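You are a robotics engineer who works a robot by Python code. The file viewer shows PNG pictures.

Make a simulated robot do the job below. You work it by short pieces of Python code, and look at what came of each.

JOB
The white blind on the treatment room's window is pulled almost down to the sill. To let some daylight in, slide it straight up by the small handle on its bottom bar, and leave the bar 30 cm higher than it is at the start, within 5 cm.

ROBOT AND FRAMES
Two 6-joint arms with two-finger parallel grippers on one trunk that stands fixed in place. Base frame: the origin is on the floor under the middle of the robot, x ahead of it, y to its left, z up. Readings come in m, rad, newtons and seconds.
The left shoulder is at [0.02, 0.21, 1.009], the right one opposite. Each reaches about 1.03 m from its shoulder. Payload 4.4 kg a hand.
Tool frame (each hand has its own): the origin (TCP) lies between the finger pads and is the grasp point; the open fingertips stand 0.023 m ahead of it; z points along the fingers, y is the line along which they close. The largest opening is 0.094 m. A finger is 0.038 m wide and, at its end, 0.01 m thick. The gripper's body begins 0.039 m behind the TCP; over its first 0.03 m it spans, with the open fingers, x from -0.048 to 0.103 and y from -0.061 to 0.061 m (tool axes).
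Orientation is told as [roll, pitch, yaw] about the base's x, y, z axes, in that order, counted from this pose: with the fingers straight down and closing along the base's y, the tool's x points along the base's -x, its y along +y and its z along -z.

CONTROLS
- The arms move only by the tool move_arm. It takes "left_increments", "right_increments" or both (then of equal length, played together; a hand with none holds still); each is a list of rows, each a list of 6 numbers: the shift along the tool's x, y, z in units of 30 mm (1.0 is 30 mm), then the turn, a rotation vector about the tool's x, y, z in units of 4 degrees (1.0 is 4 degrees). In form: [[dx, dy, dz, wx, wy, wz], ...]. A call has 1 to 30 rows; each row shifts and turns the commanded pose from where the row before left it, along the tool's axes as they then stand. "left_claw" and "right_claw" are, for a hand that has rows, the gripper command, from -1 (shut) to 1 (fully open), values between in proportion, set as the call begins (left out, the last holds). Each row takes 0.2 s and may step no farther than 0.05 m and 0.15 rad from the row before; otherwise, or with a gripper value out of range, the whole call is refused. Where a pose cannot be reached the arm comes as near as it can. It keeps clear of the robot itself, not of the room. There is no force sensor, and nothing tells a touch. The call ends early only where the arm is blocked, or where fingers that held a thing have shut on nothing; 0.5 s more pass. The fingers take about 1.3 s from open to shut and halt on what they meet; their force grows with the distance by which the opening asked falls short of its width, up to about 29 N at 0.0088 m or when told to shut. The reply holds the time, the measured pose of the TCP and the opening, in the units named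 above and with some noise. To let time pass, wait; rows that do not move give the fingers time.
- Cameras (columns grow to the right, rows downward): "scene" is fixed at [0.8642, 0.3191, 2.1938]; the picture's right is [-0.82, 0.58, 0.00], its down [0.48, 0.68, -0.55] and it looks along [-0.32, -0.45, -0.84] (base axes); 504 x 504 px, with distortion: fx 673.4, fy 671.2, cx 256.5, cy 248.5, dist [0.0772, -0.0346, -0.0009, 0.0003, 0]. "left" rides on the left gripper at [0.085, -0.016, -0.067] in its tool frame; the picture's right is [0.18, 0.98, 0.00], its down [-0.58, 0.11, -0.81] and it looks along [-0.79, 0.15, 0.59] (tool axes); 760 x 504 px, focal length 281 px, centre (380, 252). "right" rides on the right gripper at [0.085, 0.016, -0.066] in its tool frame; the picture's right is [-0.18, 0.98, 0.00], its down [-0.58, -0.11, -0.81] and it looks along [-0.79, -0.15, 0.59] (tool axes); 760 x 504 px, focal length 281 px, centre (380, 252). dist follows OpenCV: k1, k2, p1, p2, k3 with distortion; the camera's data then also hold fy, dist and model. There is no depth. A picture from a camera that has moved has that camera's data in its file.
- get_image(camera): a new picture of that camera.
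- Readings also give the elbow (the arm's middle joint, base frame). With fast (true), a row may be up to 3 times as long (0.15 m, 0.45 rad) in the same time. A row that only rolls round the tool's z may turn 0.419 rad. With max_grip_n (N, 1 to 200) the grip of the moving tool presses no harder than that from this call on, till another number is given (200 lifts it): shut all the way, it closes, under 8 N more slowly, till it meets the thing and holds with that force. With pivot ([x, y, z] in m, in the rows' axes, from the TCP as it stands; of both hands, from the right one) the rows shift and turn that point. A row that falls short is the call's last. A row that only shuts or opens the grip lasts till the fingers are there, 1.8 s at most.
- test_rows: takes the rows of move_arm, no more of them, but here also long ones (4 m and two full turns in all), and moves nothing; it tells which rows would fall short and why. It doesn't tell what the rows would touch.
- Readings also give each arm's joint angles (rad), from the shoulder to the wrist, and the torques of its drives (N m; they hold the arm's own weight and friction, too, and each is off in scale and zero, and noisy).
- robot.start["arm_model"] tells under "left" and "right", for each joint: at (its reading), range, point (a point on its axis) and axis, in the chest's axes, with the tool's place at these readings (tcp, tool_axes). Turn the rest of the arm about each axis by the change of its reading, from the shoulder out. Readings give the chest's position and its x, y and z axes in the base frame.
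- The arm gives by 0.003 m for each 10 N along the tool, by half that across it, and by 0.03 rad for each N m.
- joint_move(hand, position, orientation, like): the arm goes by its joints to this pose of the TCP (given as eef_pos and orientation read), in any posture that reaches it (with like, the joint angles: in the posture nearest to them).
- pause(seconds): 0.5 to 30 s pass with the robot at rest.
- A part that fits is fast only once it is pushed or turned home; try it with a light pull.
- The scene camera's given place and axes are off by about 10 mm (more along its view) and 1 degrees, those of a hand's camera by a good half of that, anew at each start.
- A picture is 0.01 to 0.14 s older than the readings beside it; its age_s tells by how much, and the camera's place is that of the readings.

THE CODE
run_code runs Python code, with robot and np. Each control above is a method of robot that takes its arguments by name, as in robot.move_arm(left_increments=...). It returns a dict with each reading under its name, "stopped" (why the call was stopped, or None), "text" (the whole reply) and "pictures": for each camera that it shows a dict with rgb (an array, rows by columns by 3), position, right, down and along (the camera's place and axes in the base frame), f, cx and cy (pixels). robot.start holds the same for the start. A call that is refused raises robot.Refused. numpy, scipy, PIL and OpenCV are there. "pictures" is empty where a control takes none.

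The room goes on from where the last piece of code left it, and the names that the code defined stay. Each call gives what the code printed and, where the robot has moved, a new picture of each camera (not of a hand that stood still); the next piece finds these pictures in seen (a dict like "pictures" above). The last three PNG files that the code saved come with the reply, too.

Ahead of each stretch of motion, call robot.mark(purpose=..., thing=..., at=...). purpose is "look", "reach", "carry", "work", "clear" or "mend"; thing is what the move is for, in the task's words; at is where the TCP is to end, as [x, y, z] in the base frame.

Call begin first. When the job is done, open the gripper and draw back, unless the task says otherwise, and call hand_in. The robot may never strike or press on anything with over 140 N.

Request:
begin()

```text
The code runs in /workdir/runs/start0.
time: 0.0
left_eef_pos: [0.5814, 0.2091, 1.2643]
left_orientation: [0.0, 0.0, 0.001]
left_gripper_width: 0.0939
left_joint angles: [-0.374, 0.354, 0.0, 1.433, -0.326, 1.491, 0.422]
left_joint torques: [-9.92, -16.94, 0.47, -13.51, -1.43, -0.15, 0.01]
left_elbow: [0.2046, 0.2847, 1.4299]
right_eef_pos: [0.4475, -0.2099, 1.2643]
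right_orientation: [-0.001, -0.002, 0.0]
right_gripper_width: 0.0941
right_joint angles: [-0.482, 0.077, 0.0, 1.815, -0.312, 1.424, 0.553]
right_joint torques: [-5.37, -10.54, 0.08, -11.54, -1.13, 0.01, -0.02]
right_elbow: [0.0859, -0.3339, 1.456]
chest position: [0.0007, 0.0005, 1.0089]
chest axes: [[1.0, 0.0, 0.0], [0.0, 1.0, 0.0], [0.0, 0.0, 1.0]]
at 0 s; pictures: scene, right, left
```

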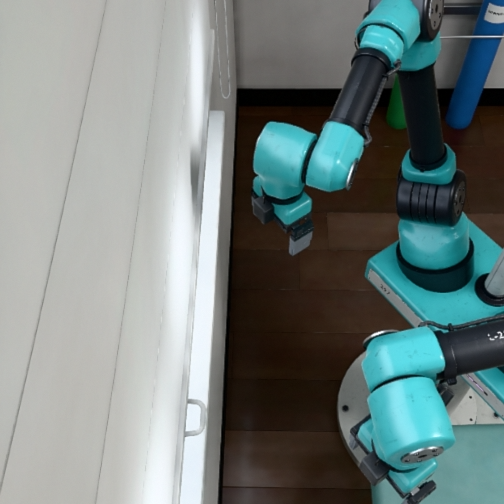

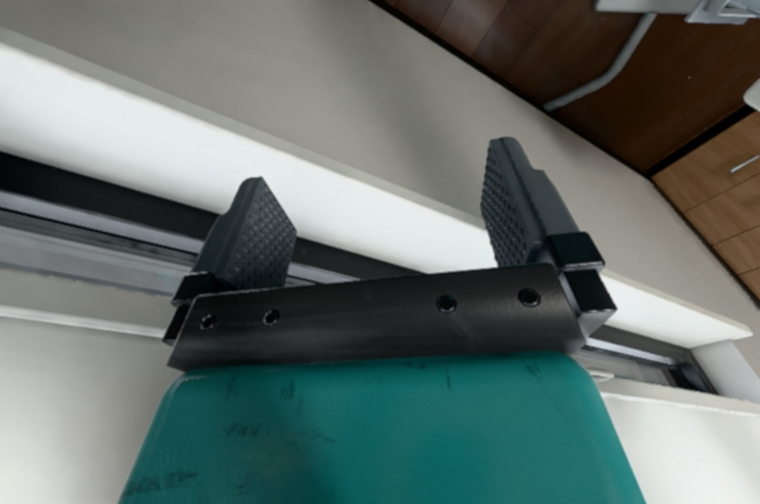

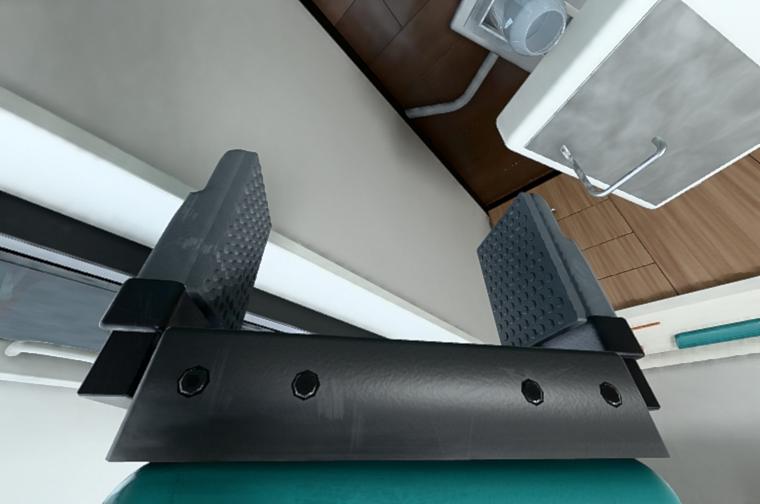

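```python
import numpy as np, cv2
from PIL import Image
S=robot.start
print(S.keys())
print(S['text'])
for k,p in S['pictures'].items():
    print(k,{a:(b if a!='rgb' else b.shape) for a,b in p.items()})
print(S['arm_model'])
def save(p,name,box=None,s=3):
    im=Image.fromarray(np.asarray(p['rgb']).astype(np.uint8))
    if box: im=im.crop(box)
    im=im.resize((int(im.width*s),int(im.height*s)),Image.BICUBIC); im.save(name)
P=S['pictures']
save(P['scene'],'a.png',(140,370,260,470),8)
save(P['left'],'b.png',(0,300,150,420),7)
save(P['right'],'c.png',(560,330,700,430),7)
```

```text
dict_keys(['stopped', 'text', 'time', 'left_eef_pos', 'left_orientation', 'left_gripper_width', 'left_joint angles', 'left_joint torques', 'left_elbow', 'right_eef_pos', 'right_orientation', 'right_gripper_width', 'right_joint angles', 'right_joint torques', 'right_elbow', 'chest position', 'chest axes', 'pictures', 'arm_model'])
time: 0.0
left_eef_pos: [0.5814, 0.2091, 1.2643]
left_orientation: [0.0, 0.0, 0.001]
left_gripper_width: 0.0939
left_joint angles: [-0.374, 0.354, 0.0, 1.433, -0.326, 1.491, 0.422]
left_joint torques: [-9.92, -16.94, 0.47, -13.51, -1.43, -0.15, 0.01]
left_elbow: [0.2046, 0.2847, 1.4299]
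right_eef_pos: [0.4475, -0.2099, 1.2643]
right_orientation: [-0.001, -0.002, 0.0]
right_gripper_width: 0.0941
right_joint angles: [-0.482, 0.077, 0.0, 1.815, -0.312, 1.424, 0.553]
right_joint torques: [-5.37, -10.54, 0.08, -11.54, -1.13, 0.01, -0.02]
right_elbow: [0.0859, -0.3339, 1.456]
chest position: [0.0007, 0.0005, 1.0089]
chest axes: [[1.0, 0.0, 0.0], [0.0, 1.0, 0.0], [0.0, 0.0, 1.0]]
scene {'position': array([0.8642, 0.3191, 2.1938]), 'right': array([-0.8161,  0.5779,  0.    ]), 'down': array([ 0.4835,  0.6827, -0.5478]), 'along': array([-0.3166, -0.4471, -0.8366]), 'f': 673.4, 'cx': 256.5, 'cy': 248.5, 'fy': 671.2, 'dist': array([ 0.0772, -0.0346, -0.0009,  0.0003,  0.    ]), 'model': 'radial', 'age_s': 0.085, 'rgb': (504, 504, 3)}
right {'position': array([ 0.3615, -0.1955,  1.3292]), 'right': array([0.1823, 0.9833, 0.0014]), 'down': array([ 0.5803, -0.1087,  0.8071]), 'along': array([ 0.7938, -0.1462, -0.5904]), 'f': 280.6, 'cx': 380.0, 'cy': 252.0, 'age_s': 0.035, 'rgb': (504, 760, 3)}
left {'position': array([0.495 , 0.1935, 1.3326]), 'right': array([-1.839e-01,  9.830e-01,  5.000e-04]), 'down': array([0.5819, 0.1085, 0.806 ]), 'along': array([ 0.7923,  0.1484, -0.5919]), 'f': 280.6, 'cx': 380.0, 'cy': 252.0, 'age_s': 0.031, 'rgb': (504, 760, 3)}
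{'left': {'at': [-0.3742, 0.35465, 0.0, 1.43379, -0.32568, 1.49034, 0.42272], 'range': [[-2.25147, 2.25147], [-1.46608, 2.05949], [0.0, 0.0], [0.03491, 2.56563], [-2.86234, 2.86234], [-2.00713, 2.00713], [-3.00197, 3.00197]], 'point': [[0.02, 0.1484, -0.1677], [0.02, 0.2096, 0.0], [0.0653, 0.238, 0.1297], [0.207, 0.2861, 0.4237], [0.3229, 0.2483, 0.4529], [0.5808, 0.2096, 0.4326], [0.5808, 0.2096, 0.3626]], 'axis': [[0.0, 0.3429, 0.9394], [0.3655, 0.8744, -0.3192], [0.0, 0.0, 0.0], [0.3655, 0.8744, -0.3192], [-0.9089, 0.4093, 0.0805], [0.4106, 0.9118, -0.0003], [0.0002, 0.0003, 1.0]], 'slides': [False, False, False, False, False, False, False], 'tcp': [0.5808, 0.2096, 0.2556], 'tool_axes': [[-1.0, 0.0004, 0.0002], [0.0004, 1.0, -0.0003], [-0.0002, -0.0003, -1.0]]}, 'right': {'at': [-0.48189, 0.07662, 0.0, 1.81444, -0.31206, 1.42454, 0.55379], 'range': [[-2.25147, 2.25147], [-1.46608, 2.05949], [0.0, 0.0], [0.03491, 2.56563], [-2.86234, 2.86234], [-2.00713, 2.00713], [-3.00197, 3.00197]], 'point': [[0.02, -0.1484, -0.1677], [0.02, -0.2096, 0.0], [0.0295, -0.2529, 0.1331], [0.088, -0.335, 0.4472], [0.1991, -0.281, 0.4686], [0.4482, -0.2097, 0.4321], [0.4482, -0.2097, 0.3621]], 'axis': [[0.0, 0.3429, -0.9394], [-0.4635, 0.8324, 0.3039], [0.0, 0.0, 0.0], [-0.4635, 0.8324, 0.3039], [0.841, 0.5212, -0.1451], [-0.5268, 0.85, 0.0], [0.0005, 0.0003, -1.0]], 'slides': [False, False, False, False, False, False, False], 'tcp': [0.4482, -0.2097, 0.2551], 'tool_axes': [[-1.0, -0.0011, -0.0005], [-0.0011, 1.0, 0.0003], [0.0005, 0.0003, -1.0]]}}
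at 0 s; pictures: a.png, b.png, c.png
```

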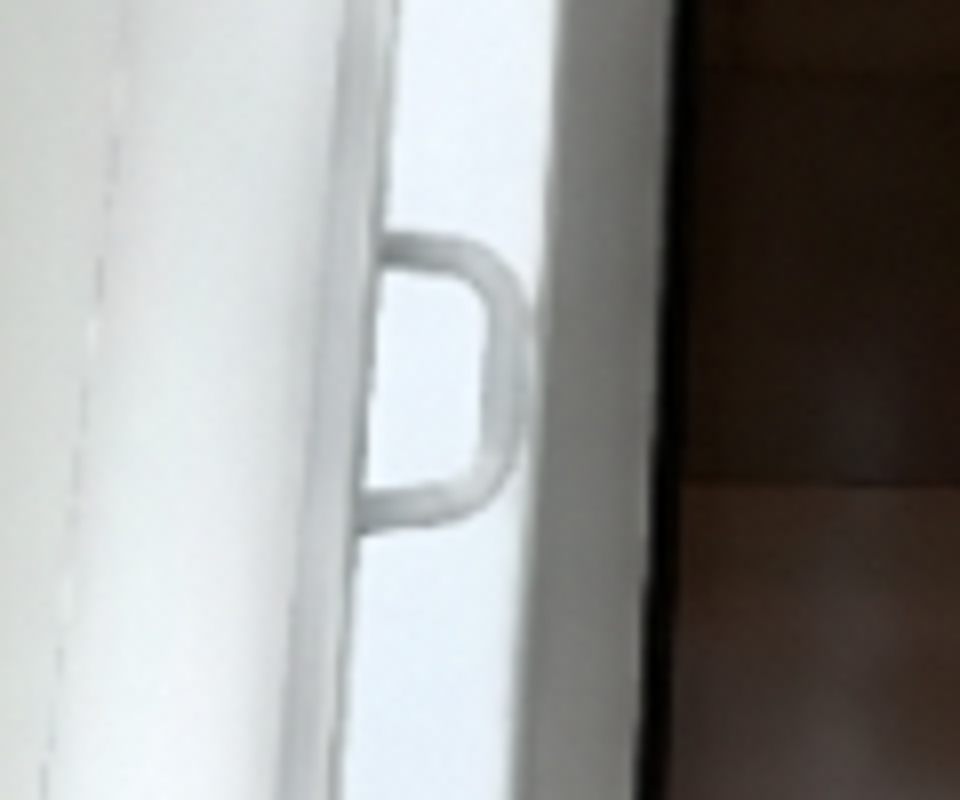

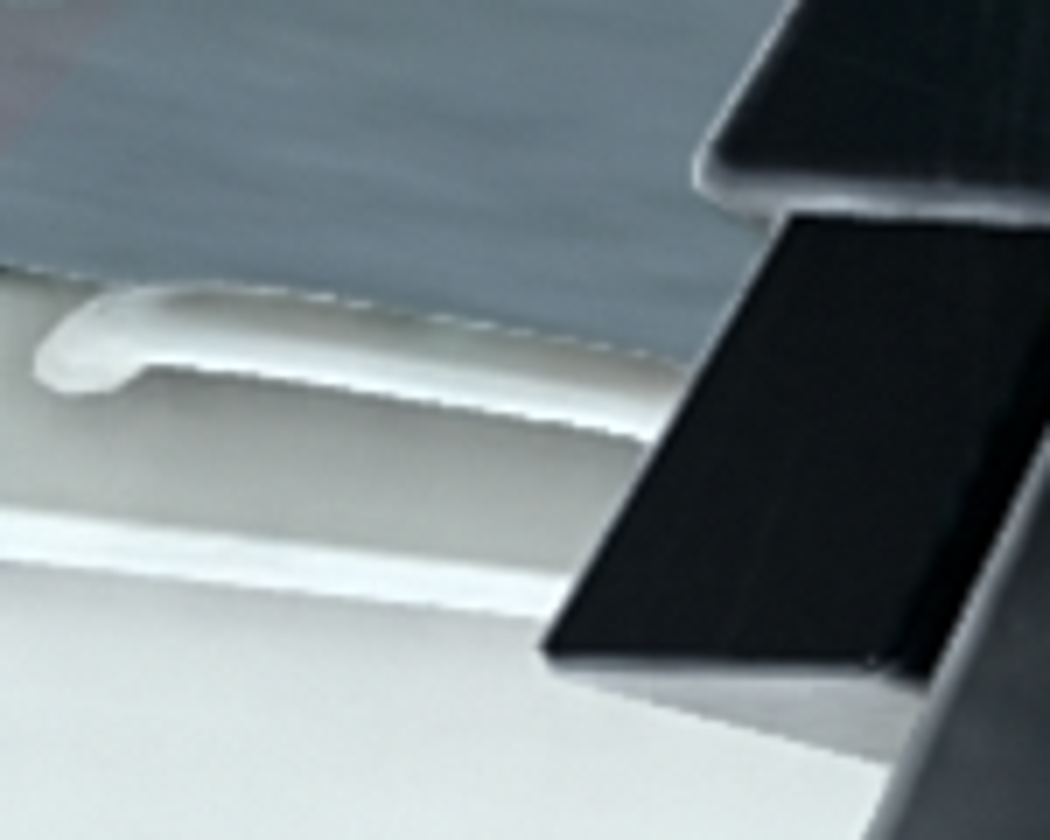

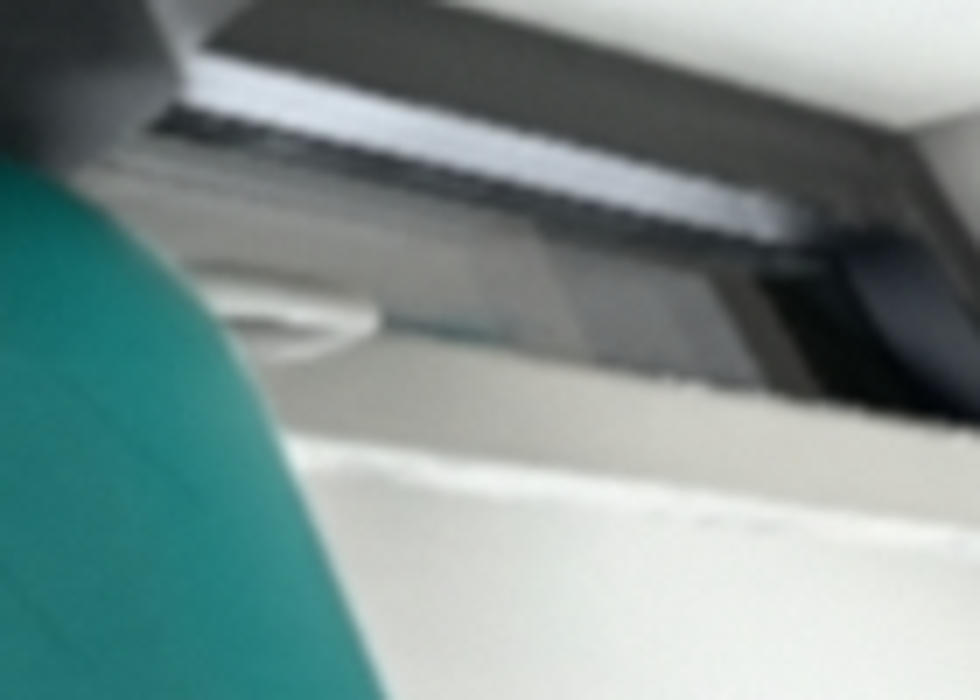

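```python
from scipy.spatial.transform import Rotation as Rot
np.set_printoptions(precision=4,suppress=True)
def ray(p,u,v):
    K=np.array([[p['f'],0,p['cx']],[0,p.get('fy',p['f']),p['cy']],[0,0,1.]])
    d=np.array(p.get('dist',np.zeros(5)),float)
    x,y=cv2.undistortPoints(np.array([[[u,v]]],float),K,d)[0,0]
    r=x*np.array(p['right'])+y*np.array(p['down'])+np.array(p['along'])
    return np.array(p['position']),r/np.linalg.norm(r)
def proj(p,X):
    d=np.array(X)-p['position']; c=np.array([d@p['right'],d@p['down'],d@p['along']])
    K=np.array([[p['f'],0,p['cx']],[0,p.get('fy',p['f']),p['cy']],[0,0,1.]])
    return cv2.projectPoints(c[None],np.zeros(3),np.zeros(3),K,np.array(p.get('dist',np.zeros(5)),float))[0][0,0]
def tri(rs):
    A=np.zeros((3,3));b=np.zeros(3)
    for o,d in rs:
        M=np.eye(3)-np.outer(d,d);A+=M;b+=M@o
    X=np.linalg.solve(A,b)
    return X,[round(float(np.linalg.norm(np.cross(X-o,d))),4) for o,d in rs]
def atz(r,z):
    o,d=r;return o+d*(z-o[2])/d[2]
A=tri([ray(P['scene'],187.5,401),ray(P['left'],12,352)]);print(A)
B=tri([ray(P['scene'],184.5,434.2),ray(P['right'],597.5,380.5)]);print(B)
for z in (A[0][2],B[0][2]):
    print([atz(ray(P['scene'],*uv),z) for uv in [(187.5,401),(184.5,434.2),(203.2,417.5)]])
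# floor line
for cam,pts in (('scene',[(237,107),(223,500)]),('left',[(312,0),(490,210)]),('right',[(385,0),(650,175)])):
    q=[atz(ray(P[cam],*uv),0) for uv in pts];d=q[1]-q[0];print(cam,q,np.degrees(np.arctan2(d[1],d[0])))
save(P['scene'],'a.png',None,2.4);save(P['left'],'b.png',None,2);save(P['right'],'c.png',None,2)
```

```text
(array([ 0.7429, -0.022 ,  1.2709]), [0.0037, 0.0037])
(array([0.7747, 0.0066, 1.2514]), [0.0068, 0.0068])
[array([ 0.7452, -0.0187,  1.2709]), array([0.7737, 0.0193, 1.2709]), array([0.74  , 0.0144, 1.2709])]
[array([ 0.7427, -0.0258,  1.2514]), array([0.7718, 0.013 , 1.2514]), array([0.7374, 0.008 , 1.2514])]
scene [array([-0.3354, -1.5268,  0.    ]), array([ 0.66  , -0.1494,  0.    ])] 54.145051556249555
left [array([0.8133, 0.0039, 0.    ]), array([1.6794, 1.1616, 0.    ])] 53.200515353745615
right [array([ 0.6403, -0.2269,  0.    ]), array([1.6898, 1.1653, 0.    ])] 52.98986382766134
at 0 s; pictures: a.png, b.png, c.png
```

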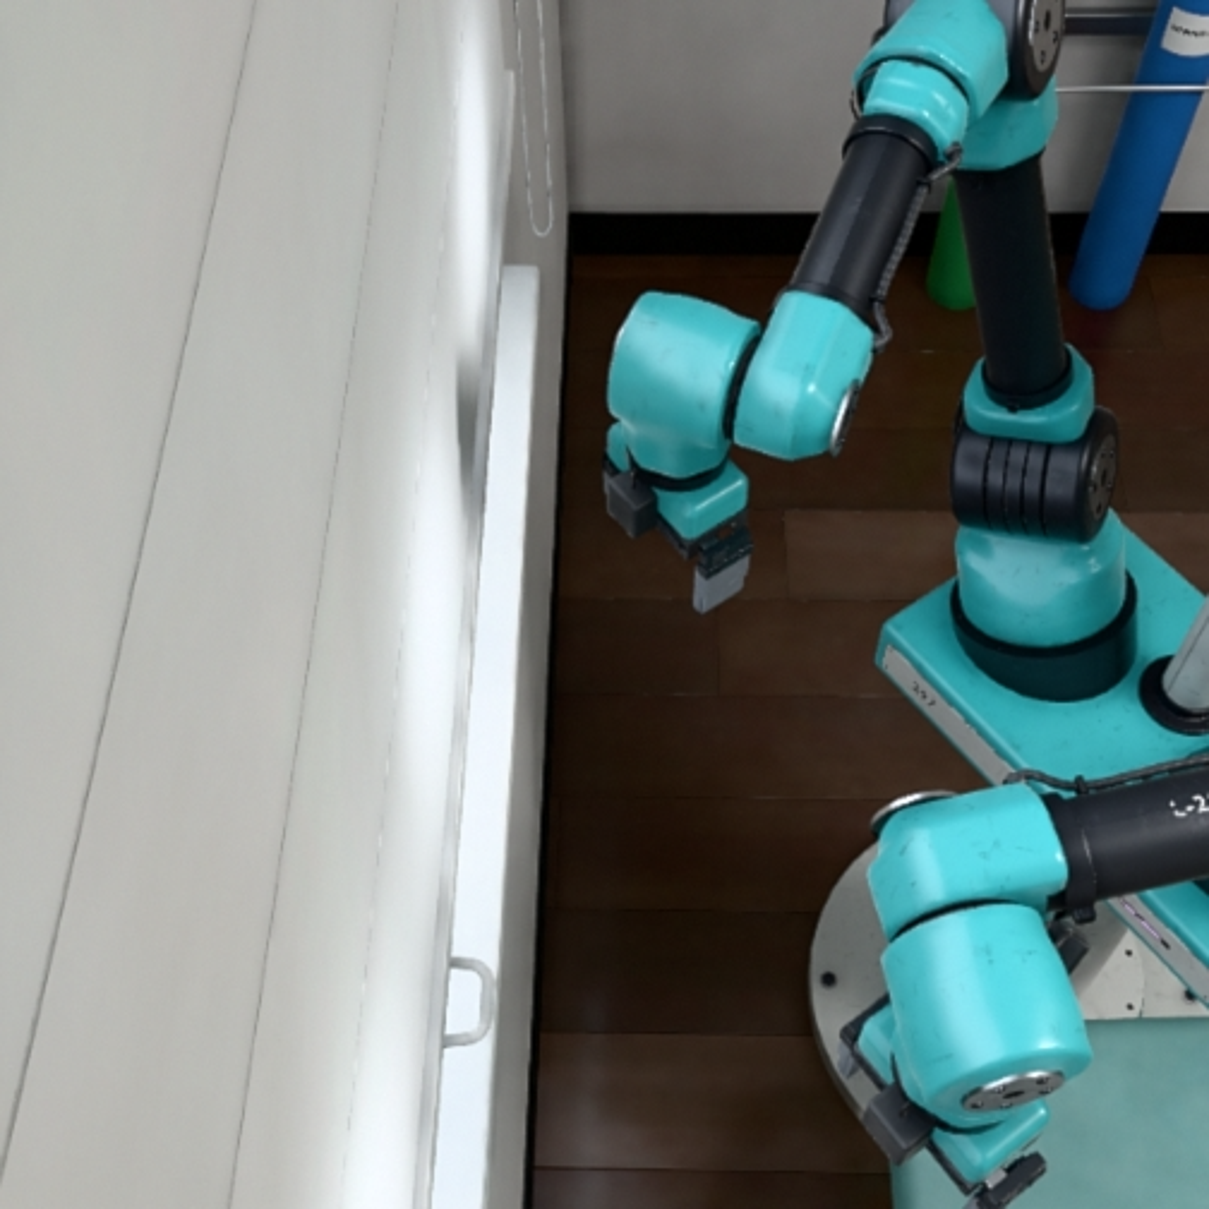

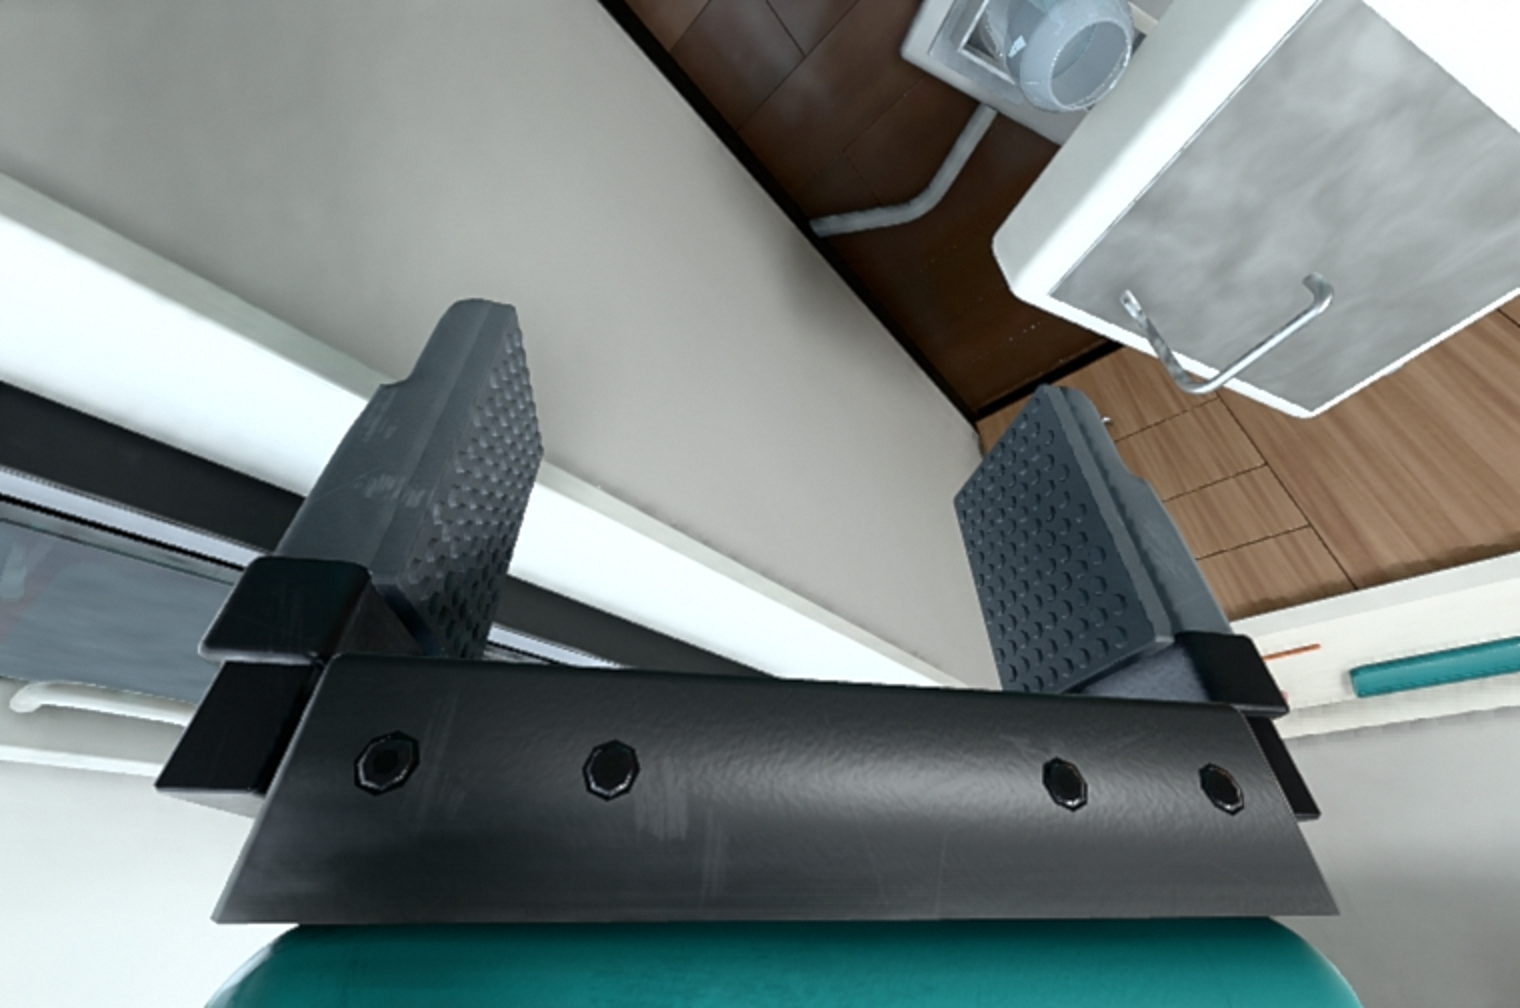

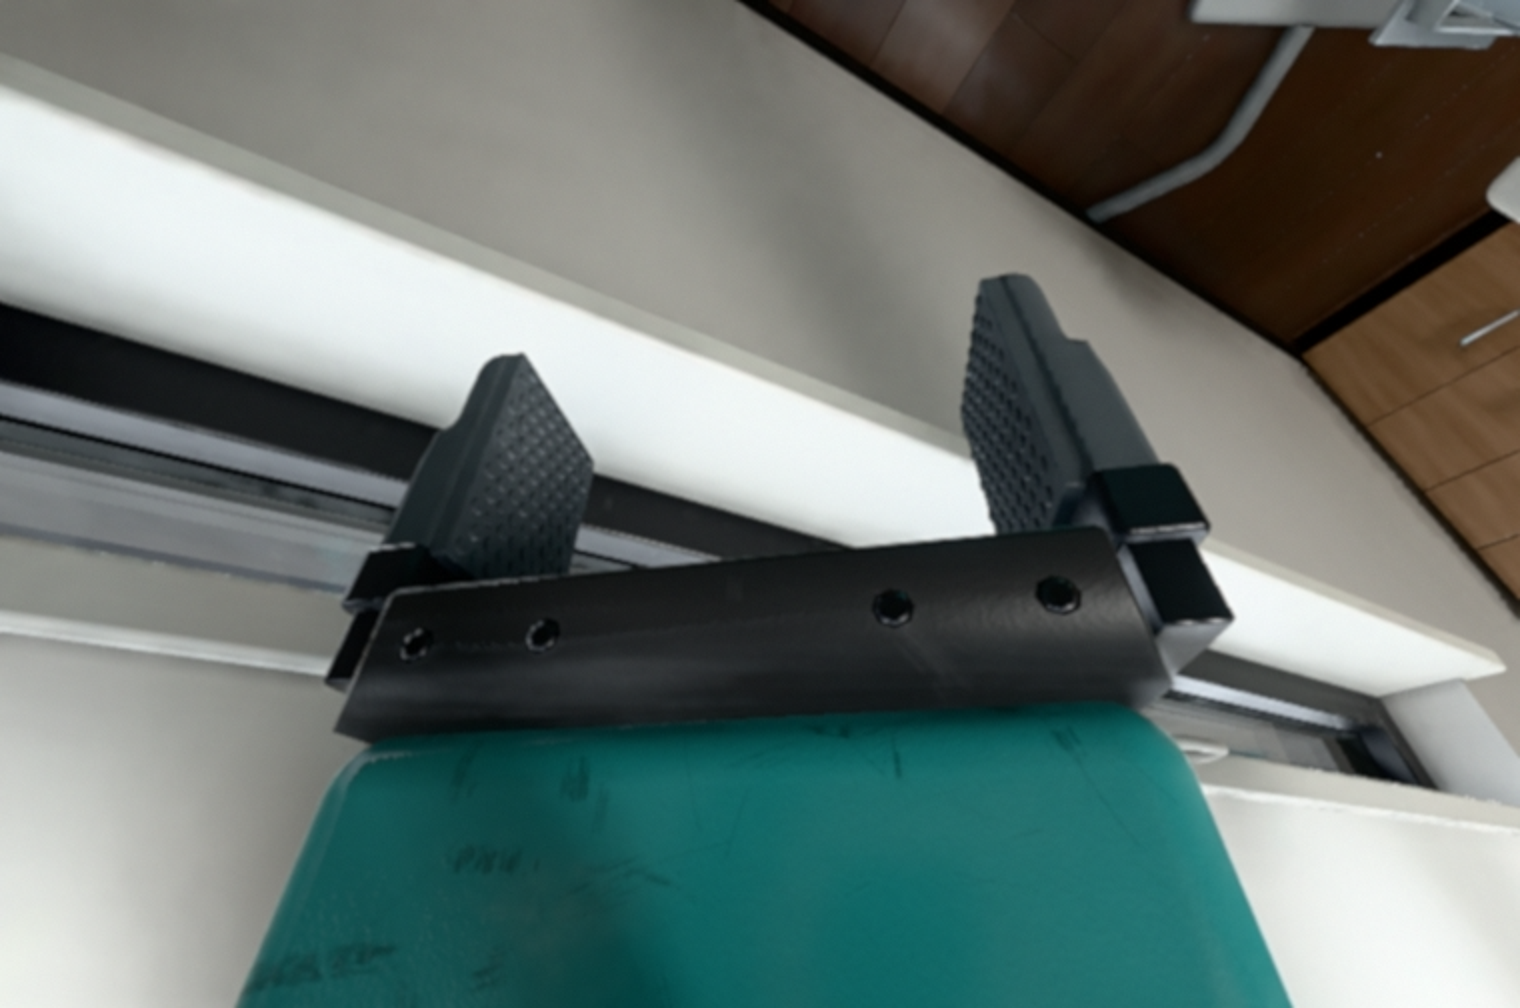

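```python
from scipy.optimize import least_squares
def plane(p,a,b):
    o,d1=ray(p,*a);_,d2=ray(p,*b);m=np.cross(d1,d2);m/=np.linalg.norm(m);return o,m
def hdir(pl):
    d=np.cross(pl[1],[0,0,1]);d*=np.sign(d[1]);return np.degrees(np.arctan2(d[1],d[0]))
ang=np.radians(53.3);t=np.array([np.cos(ang),np.sin(ang),0]);n=np.array([t[1],-t[0],0]);up=np.array([0,0,1.])
pls=[plane(P['scene'],(224,115),(204,500)),plane(P['left'],(0,106),(470,342)),plane(P['right'],(0,42),(480,227))]
print([hdir(p) for p in pls])
M=np.array([[m@n,m[2]] for o,m in pls]);b=np.array([m@o-(m@t)*0.45 for o,m in pls]);print('sill edge n,z',np.linalg.lstsq(M,b,rcond=None)[0])
H=np.array([0.738,0.010,1.266]);print('handle n,t',H@n,H@t, A[0]@n,B[0]@n)
def fk(h,q,pts=False):
    m=S['arm_model'][h];R=np.eye(3);T=np.zeros(3);out=[]
    for i in range(7):
        ax=np.array(m['axis'][i]);pt=np.array(m['point'][i])
        out.append(R@pt+T+S['chest position'])
        if np.linalg.norm(ax)<.5: continue
        Ri=Rot.from_rotvec(ax/np.linalg.norm(ax)*(q[i]-m['at'][i])).as_matrix()
        T=T+R@(pt-Ri@pt);R=R@Ri
    r=(R@np.array(m['tcp'])+T+S['chest position'],R@np.array(m['tool_axes']).T)
    return r+(out,) if pts else r
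def ik(h,p,R,q0):
    idx=[0,1,3,4,5,6]
    def f(x):
        q=np.zeros(7);q[idx]=x;pp,RR=fk(h,q)
        return np.r_[pp-p,0.3*Rot.from_matrix(RR@R.T).as_rotvec()]
    r=least_squares(f,np.array(q0)[idx]);q=np.zeros(7);q[idx]=r.x;return q,np.linalg.norm(r.fun)
R0=np.diag([-1.,1,-1])
def Rof(o): return Rot.from_euler('xyz',o).as_matrix()@R0
Rg=np.array([-t,-up,n]).T
p0=np.array(S['left_eef_pos']);q=S['left_joint angles']
pre=H-0.09*n
rv=Rot.from_matrix(Rg@R0.T).as_rotvec()
for s in np.linspace(0,1,11):
    q,e=ik('left',p0+(pre-p0)*s,Rot.from_rotvec(rv*s).as_matrix()@R0,q);print(round(s,2),q,round(e,4))
for s in np.linspace(0,1,4):
    q,e=ik('left',pre+(H-pre)*s,Rg,q);print('in',q,round(e,4))
for dz in np.linspace(0,.3,11):
    q,e=ik('left',H+dz*up,Rg,q);print('up',round(dz,2),q,round(e,4))
for s in np.linspace(0,.1,4):
    q,e=ik('left',H+.3*up-s*n,Rg,q);print('out',q,round(e,4))
```

```text
[np.float64(54.06877182881322), np.float64(53.25863884607939), np.float64(52.9473632350425)]
sill edge n,z [0.5905 1.0972]
handle n,t 0.5857341739821351 0.44906511491037215 0.6087200863130645 0.6171780903801574
0.0 [-0.3758  0.355   0.      1.4348 -0.3258  1.4895  0.425 ] 0.0
0.1 [-0.3652  0.3389  0.      1.4375 -0.2263  1.3715  0.47  ] 0.0
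0.2 [-0.3541  0.3207  0.      1.4559 -0.1286  1.2373  0.506 ] 0.0
0.3 [-0.3434  0.3026  0.      1.4866 -0.0291  1.0893  0.5296] 0.0
0.4 [-0.3338  0.2868  0.      1.525   0.0785  0.9308  0.5354] 0.0
0.5 [-0.3258  0.2758  0.      1.5656  0.2052  0.767   0.5139] 0.0
0.6 [-0.3183  0.2721  0.      1.6011  0.3719  0.607   0.4456] 0.0
0.7 [-0.3066  0.2779  0.      1.6228  0.6199  0.4674  0.2898] 0.0
0.8 [-0.2778  0.2944  0.      1.6283  1.0148  0.3792 -0.0216] 0.0
0.9 [-0.2216  0.3213  0.      1.6483  1.5753  0.3851 -0.5115] 0.0
1.0 [-0.1755  0.3587  0.      1.7158  2.1132  0.503  -0.9823] 0.0
in [-0.1755  0.3587  0.      1.7158  2.1132  0.503  -0.9823] 0.0
in [-0.1984  0.4158  0.      1.6392  2.1122  0.4758 -0.969 ] 0.0
in [-0.2203  0.4736  0.      1.5563  2.0988  0.4461 -0.9429] 0.0
in [-0.2419  0.5325  0.      1.4663  2.0699  0.4138 -0.9008] 0.0
up 0.0 [-0.2419  0.5325  0.      1.4663  2.0699  0.4138 -0.9008] 0.0
up 0.03 [-0.273   0.5123  0.      1.4071  1.9327  0.3544 -0.7403] 0.0
up 0.06 [-0.3103  0.4963  0.      1.3439  1.7457  0.2988 -0.531 ] 0.0
up 0.09 [-0.3542  0.4845  0.      1.282   1.5026  0.2517 -0.2681] 0.0
up 0.12 [-0.4018  0.477   0.      1.2281  1.2175  0.2183  0.0329] 0.0
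up 0.15 [-0.4464  0.4738  0.      1.1834  0.9242  0.2021  0.3377] 0.0
up 0.18 [-0.4828  0.4753  0.      1.1401  0.6585  0.2057  0.6114] 0.0
up 0.21 [-0.5101  0.4824  0.      1.0867  0.4447  0.231   0.831 ] 0.0
up 0.24 [-0.5306  0.4968  0.      1.0136  0.2894  0.2785  0.9908] 0.0
up 0.27 [-0.5474  0.5209  0.      0.915   0.1833  0.3471  1.1004] 0.0
up 0.3 [-0.5624  0.5588  0.      0.783   0.1119  0.438   1.1747] 0.0
out [-0.5624  0.5588  0.      0.783   0.1119  0.438   1.1747] 0.0
out [-0.5595  0.461   0.      0.9302  0.1327  0.3894  1.1526] 0.0
out [-0.5562  0.3746  0.      1.0482  0.1529  0.3586  1.1315] 0.0
out [-0.5525  0.295   0.      1.1475  0.1722  0.3397  1.1115] 0.0
at 0 s; pictures: none, as the robot has not moved
```

```python
def rows_to(p0,Ra,p1,Rb,N):
    rv=Rot.from_matrix(Rb@Ra.T).as_rotvec();rows=[];pp,RR=np.array(p0,float),Ra
    w=np.minimum(1,np.minimum(np.arange(N)+.7,N-np.arange(N)-.3)/max(1.,N*.22));ss=np.cumsum(w)/w.sum()
    for s in ss:
        p=p0+(p1-p0)*s;R=Rot.from_rotvec(rv*s).as_matrix()@Ra
        rows.append(list(map(float,np.r_[RR.T@(p-pp)/.03,np.degrees(Rot.from_matrix(RR.T@R).as_rotvec())/4])));pp,RR=p,R
    return rows
pre=H-0.065*n
rows=rows_to(p0,Rof(S['left_orientation']),pre,Rg,18)
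tr=robot.test_rows(left_increments=rows+[[0,0,.06/.03,0,0,0]]+[[0,-1,0,0,0,0]]*10+[[0,0,-3,0,0,0]])
print(tr['text'])
```

```text
every row is in reach
at 0 s; pictures: scene
```

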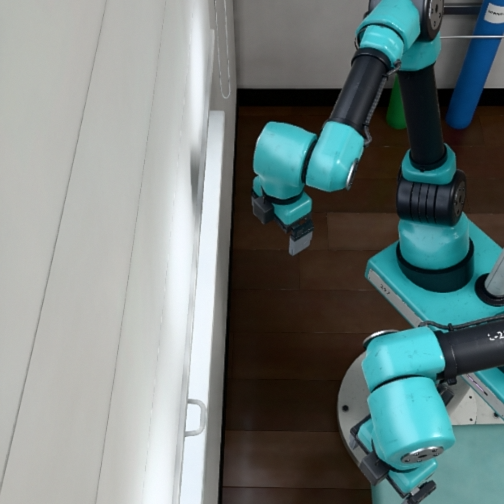

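```python
robot.mark(purpose="reach",thing="small handle on the blind's bottom bar",at=[float(v) for v in pre])
r1=robot.move_arm(left_increments=rows,left_claw=0.0)
print(r1['text'])
P1={'left':robot.get_image(camera='left')['pictures']['left'],'right':robot.get_image(camera='right')['pictures']['right'],'scene':robot.get_image(camera='scene')['pictures']['scene']}
print({a:b for a,b in P1['left'].items() if a!='rgb'},proj(P1['left'],H))
save(P1['left'],'a.png',(250,30,510,230),4)
```

```text
time: 4.0
left_eef_pos: [0.6849, 0.0493, 1.2669]
left_orientation: [-1.567, -0.003, 0.937]
left_gripper_width: 0.0473
left_joint angles: [-0.194, 0.405, 0.0, 1.651, 2.114, 0.475, -0.976]
left_joint torques: [-11.02, -19.92, 0.18, -13.53, 1.27, 0.82, 0.09]
left_elbow: [0.2371, 0.3102, 1.4107]
right_eef_pos: [0.4476, -0.2098, 1.2643]
right_orientation: [-0.001, -0.002, 0.0]
right_gripper_width: 0.0941
right_joint angles: [-0.482, 0.077, 0.0, 1.815, -0.312, 1.424, 0.553]
right_joint torques: [-5.26, -10.54, 0.0, -11.49, -1.09, -0.01, -0.02]
right_elbow: [0.0859, -0.3339, 1.456]
left joints allow a turn about the tool's z of: [1.92, -4.014]
chest position: [0.0007, 0.0005, 1.0089]
chest axes: [[1.0, 0.0, 0.0], [0.0, 1.0, 0.0], [0.0, 0.0, 1.0]]
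{'position': array([0.5809, 0.0211, 1.2817]), 'right': array([-0.1098, -0.1439, -0.9835]), 'down': array([-0.3039,  0.9469, -0.1046]), 'along': array([ 0.9464,  0.2873, -0.1476]), 'f': 280.6, 'cx': 380.0, 'cy': 252.0, 'age_s': 0.033} [379.5988 144.5289]
at 4 s; pictures: scene, left, a.png
```

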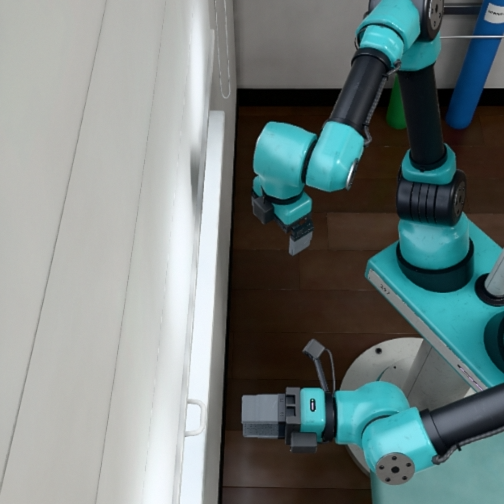

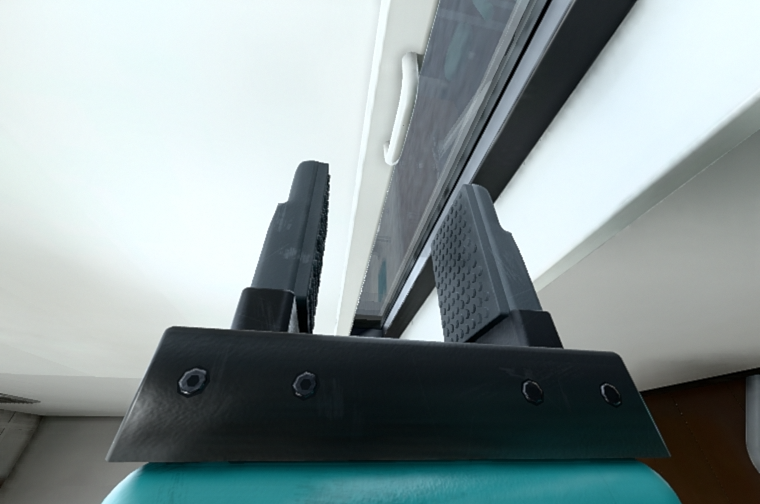

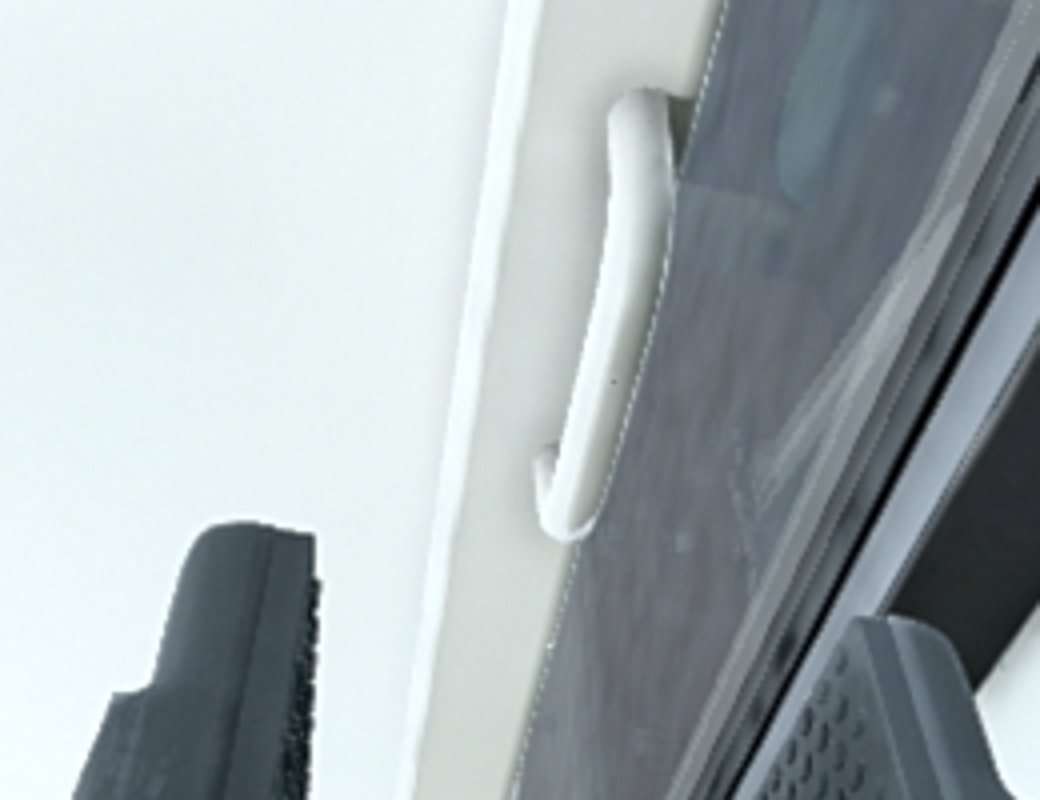

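```python
def ntz(X): return np.array([X@n,X@t,X[2]])
A2=tri([ray(P1['left'],409.7,58.5),ray(P['left'],12,351.5)]);print('A hand only',ntz(A2[0]),A2[1])
A3=tri([ray(P1['left'],409.7,58.5),ray(P['scene'],187.3,400.8)]);print('A l+scene',ntz(A3[0]),A3[1])
B3=tri([ray(P1['left'],388.7,145),ray(P['scene'],184.3,434)]);print('B l+scene',ntz(B3[0]),B3[1])
B2=tri([ray(P1['left'],388.7,145),ray(P['right'],597.5,380.5)]);print('B l+right',ntz(B2[0]),B2[1])
p1=np.array(r1['left_eef_pos']);R1=Rof(r1['left_orientation']);print('tcp',ntz(p1))
def overlay(p,pts,name,box,s):
    im=np.array(Image.fromarray(np.asarray(p['rgb']).astype(np.uint8)).crop(box).resize((int((box[2]-box[0])*s),int((box[3]-box[1])*s)),Image.BICUBIC))
    for X in pts:
        u,v=proj(p,X);cv2.circle(im,(int((u+.5-box[0])*s),int((v+.5-box[1])*s)),3,(255,0,0),-1)
    Image.fromarray(im).save(name)
tips=[p1+R1@np.array([x,y,.023]) for x in(-.019,.019) for y in(-.0336,-.0236,.0236,.0336)]
overlay(P1['scene'],tips,'a.png',(170,370,310,460),8)
overlay(P1['left'],tips,'b.png',(250,30,560,330),3.5)
save(P1['right'],'c.png',(540,280,760,460),5)
```

```text
A hand only [0.6289 0.4213 1.2611] [0.0069, 0.0069]
A l+scene [0.6122 0.4204 1.2552] [0.0038, 0.0038]
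B l+scene [0.6129 0.4697 1.2557] [0.0035, 0.0035]
B l+right [0.6284 0.4754 1.2529] [0.0017, 0.0017]
tcp [0.5197 0.4488 1.2669]
at 4 s; pictures: a.png, b.png, c.png
```

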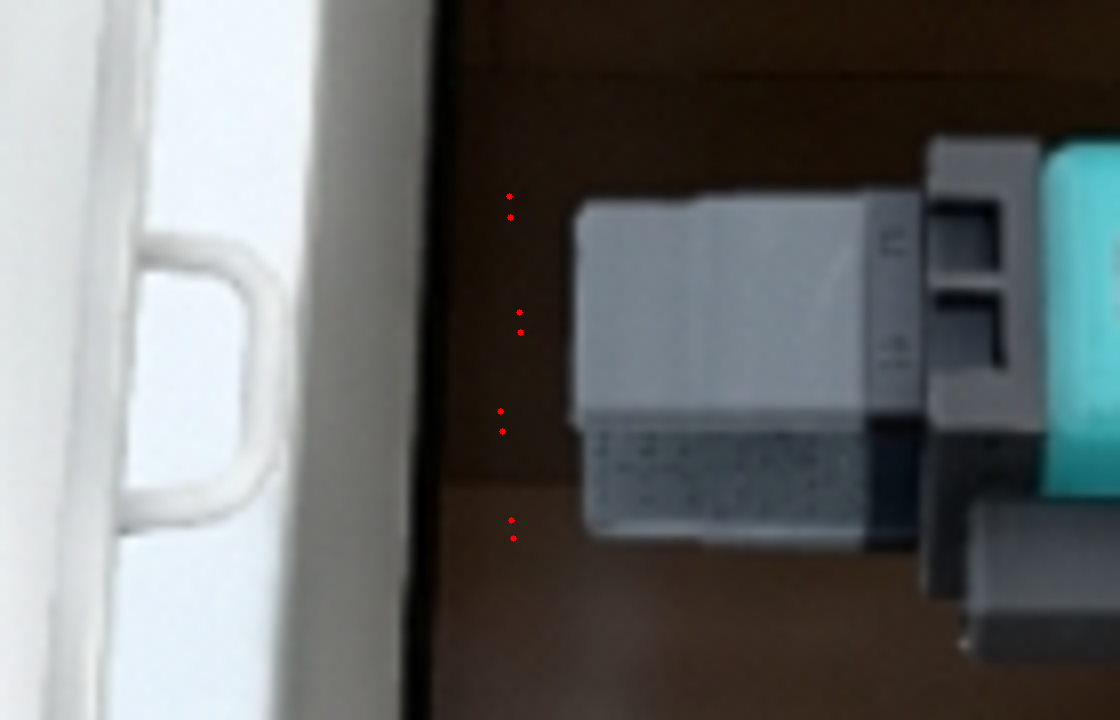

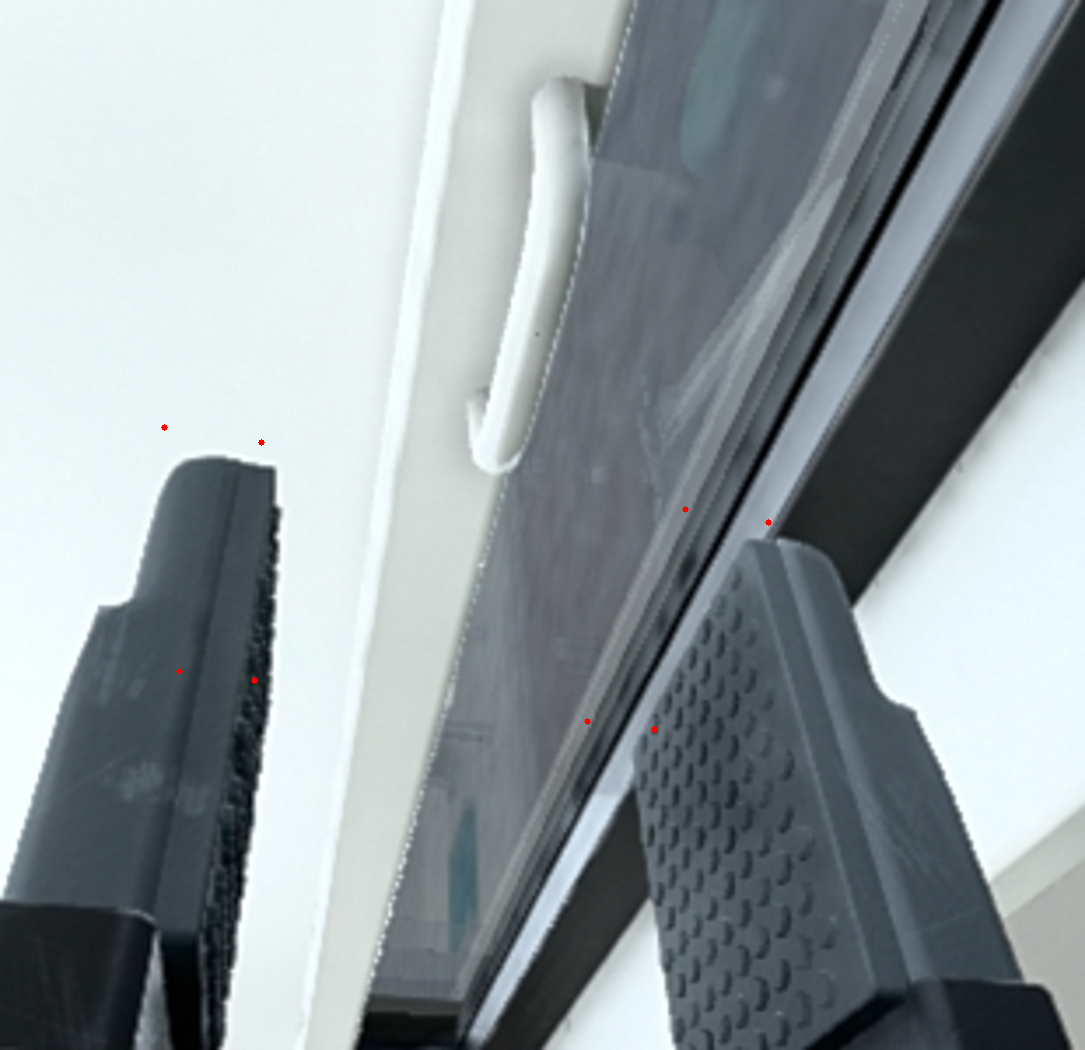

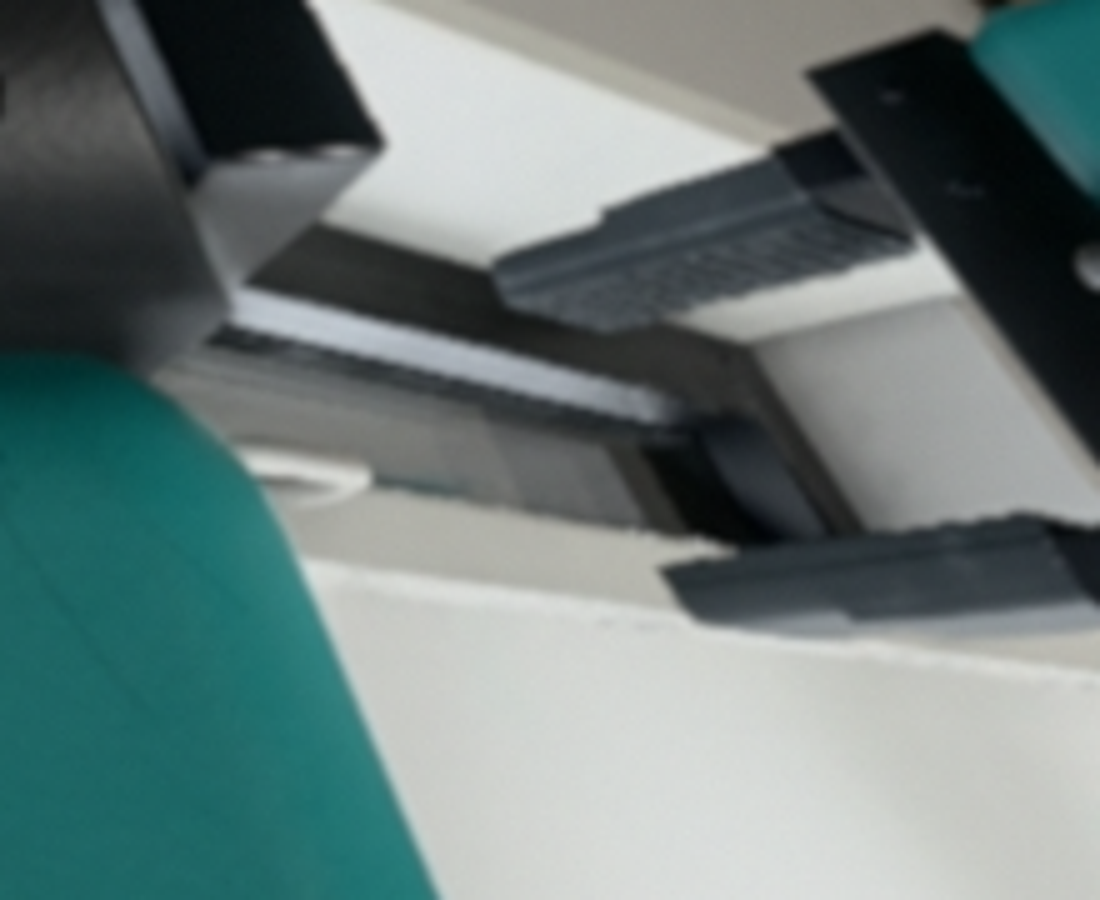

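```python
tp={(sx,sy):p1+R1@np.array([sx*.019,sy*.0245,.023]) for sx in(-1,1) for sy in(-1,1)}
obsR={(1,1):(540+503/5-.5,280+300/5-.5),(-1,1):(540+603/5-.5,280+334/5-.5),(1,-1):(540+660/5-.5,280+568/5-.5)}
obsL={(1,-1):(250+275/3.5-.5,30+467/3.5-.5),(1,1):(250+748/3.5-.5,30+540/3.5-.5),(-1,1):(250+633/3.5-.5,30+755/3.5-.5)}
dR=np.array([np.array(v)-proj(P1['right'],tp[k]) for k,v in obsR.items()]);dL=np.array([np.array(v)-proj(P1['left'],tp[k]) for k,v in obsL.items()])
print(dR,dL)
dS=np.array([8.7,0]);dRm=dR.mean(0);dLm=dL.mean(0)*0.75
def cr(c,u,v): 
    d={'scene':dS,'right':dRm,'left':dLm}[c];return ray(P1[c],u-d[0],v-d[1])
A4=tri([cr('left',409.7,58.5),cr('scene',187.3,400.8)]);print(ntz(A4[0]),A4[1])
B4=tri([cr('left',388.7,145),cr('scene',184.3,434),cr('right',597.5,379.5)]);print(ntz(B4[0]),B4[1])
z=(A4[0][2]+B4[0][2])/2
print('front',ntz(atz(cr('scene',202.8,417.5),z)))
```

```text
[[-10.7279 -10.1878]
 [-11.0001  -8.3138]
 [ -9.9928 -11.57  ]] [[ 6.2472  7.3378]
 [15.7615  8.3437]
 [11.2003  9.3791]]
[0.6242 0.4221 1.2585] [0.0036, 0.0036]
[0.6222 0.4727 1.262 ] [0.0039, 0.0022, 0.0027]
front [0.5985 0.4504 1.2602]
at 4 s; pictures: none, as the robot has not moved
```

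```python
G=0.594*n+0.448*t+1.259*up
robot.mark(purpose="reach",thing="small handle on the blind's bottom bar",at=[float(v) for v in G])
r2=robot.move_arm(left_increments=rows_to(p1,R1,G,R1,6))
print(r2['text'])
P2={c:robot.get_image(camera=c)['pictures'][c] for c in('left','right','scene')}
save(P2['scene'],'a.png',(150,370,290,460),8);save(P2['left'],'b.png',(250,80,560,350),3.5);save(P2['right'],'c.png',(540,280,760,460),5)
print(ntz(np.array(r2['left_eef_pos'])))
```

```text
time: 5.5
left_eef_pos: [0.7412, 0.0036, 1.2588]
left_orientation: [-1.57, -0.004, 0.933]
left_gripper_width: 0.0473
left_joint angles: [-0.243, 0.553, 0.0, 1.459, 2.101, 0.417, -0.937]
left_joint torques: [-12.78, -22.42, 0.1, -13.46, 1.36, 0.85, -0.01]
left_elbow: [0.2917, 0.2739, 1.3871]
right_eef_pos: [0.4475, -0.2098, 1.2644]
right_orientation: [-0.001, -0.002, 0.0]
right_gripper_width: 0.0941
right_joint angles: [-0.482, 0.077, 0.0, 1.815, -0.312, 1.424, 0.553]
right_joint torques: [-5.12, -10.43, 0.19, -11.56, -1.05, -0.06, -0.04]
right_elbow: [0.0859, -0.3339, 1.456]
left joints allow a turn about the tool's z of: [2.094, -3.84]
chest position: [0.0007, 0.0005, 1.0089]
chest axes: [[1.0, 0.0001, 0.0], [-0.0001, 1.0, 0.0], [0.0, 0.0, 1.0]]
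[0.5921 0.4458 1.2588]
at 6 s; pictures: scene, left, a.png, b.png, c.png
```

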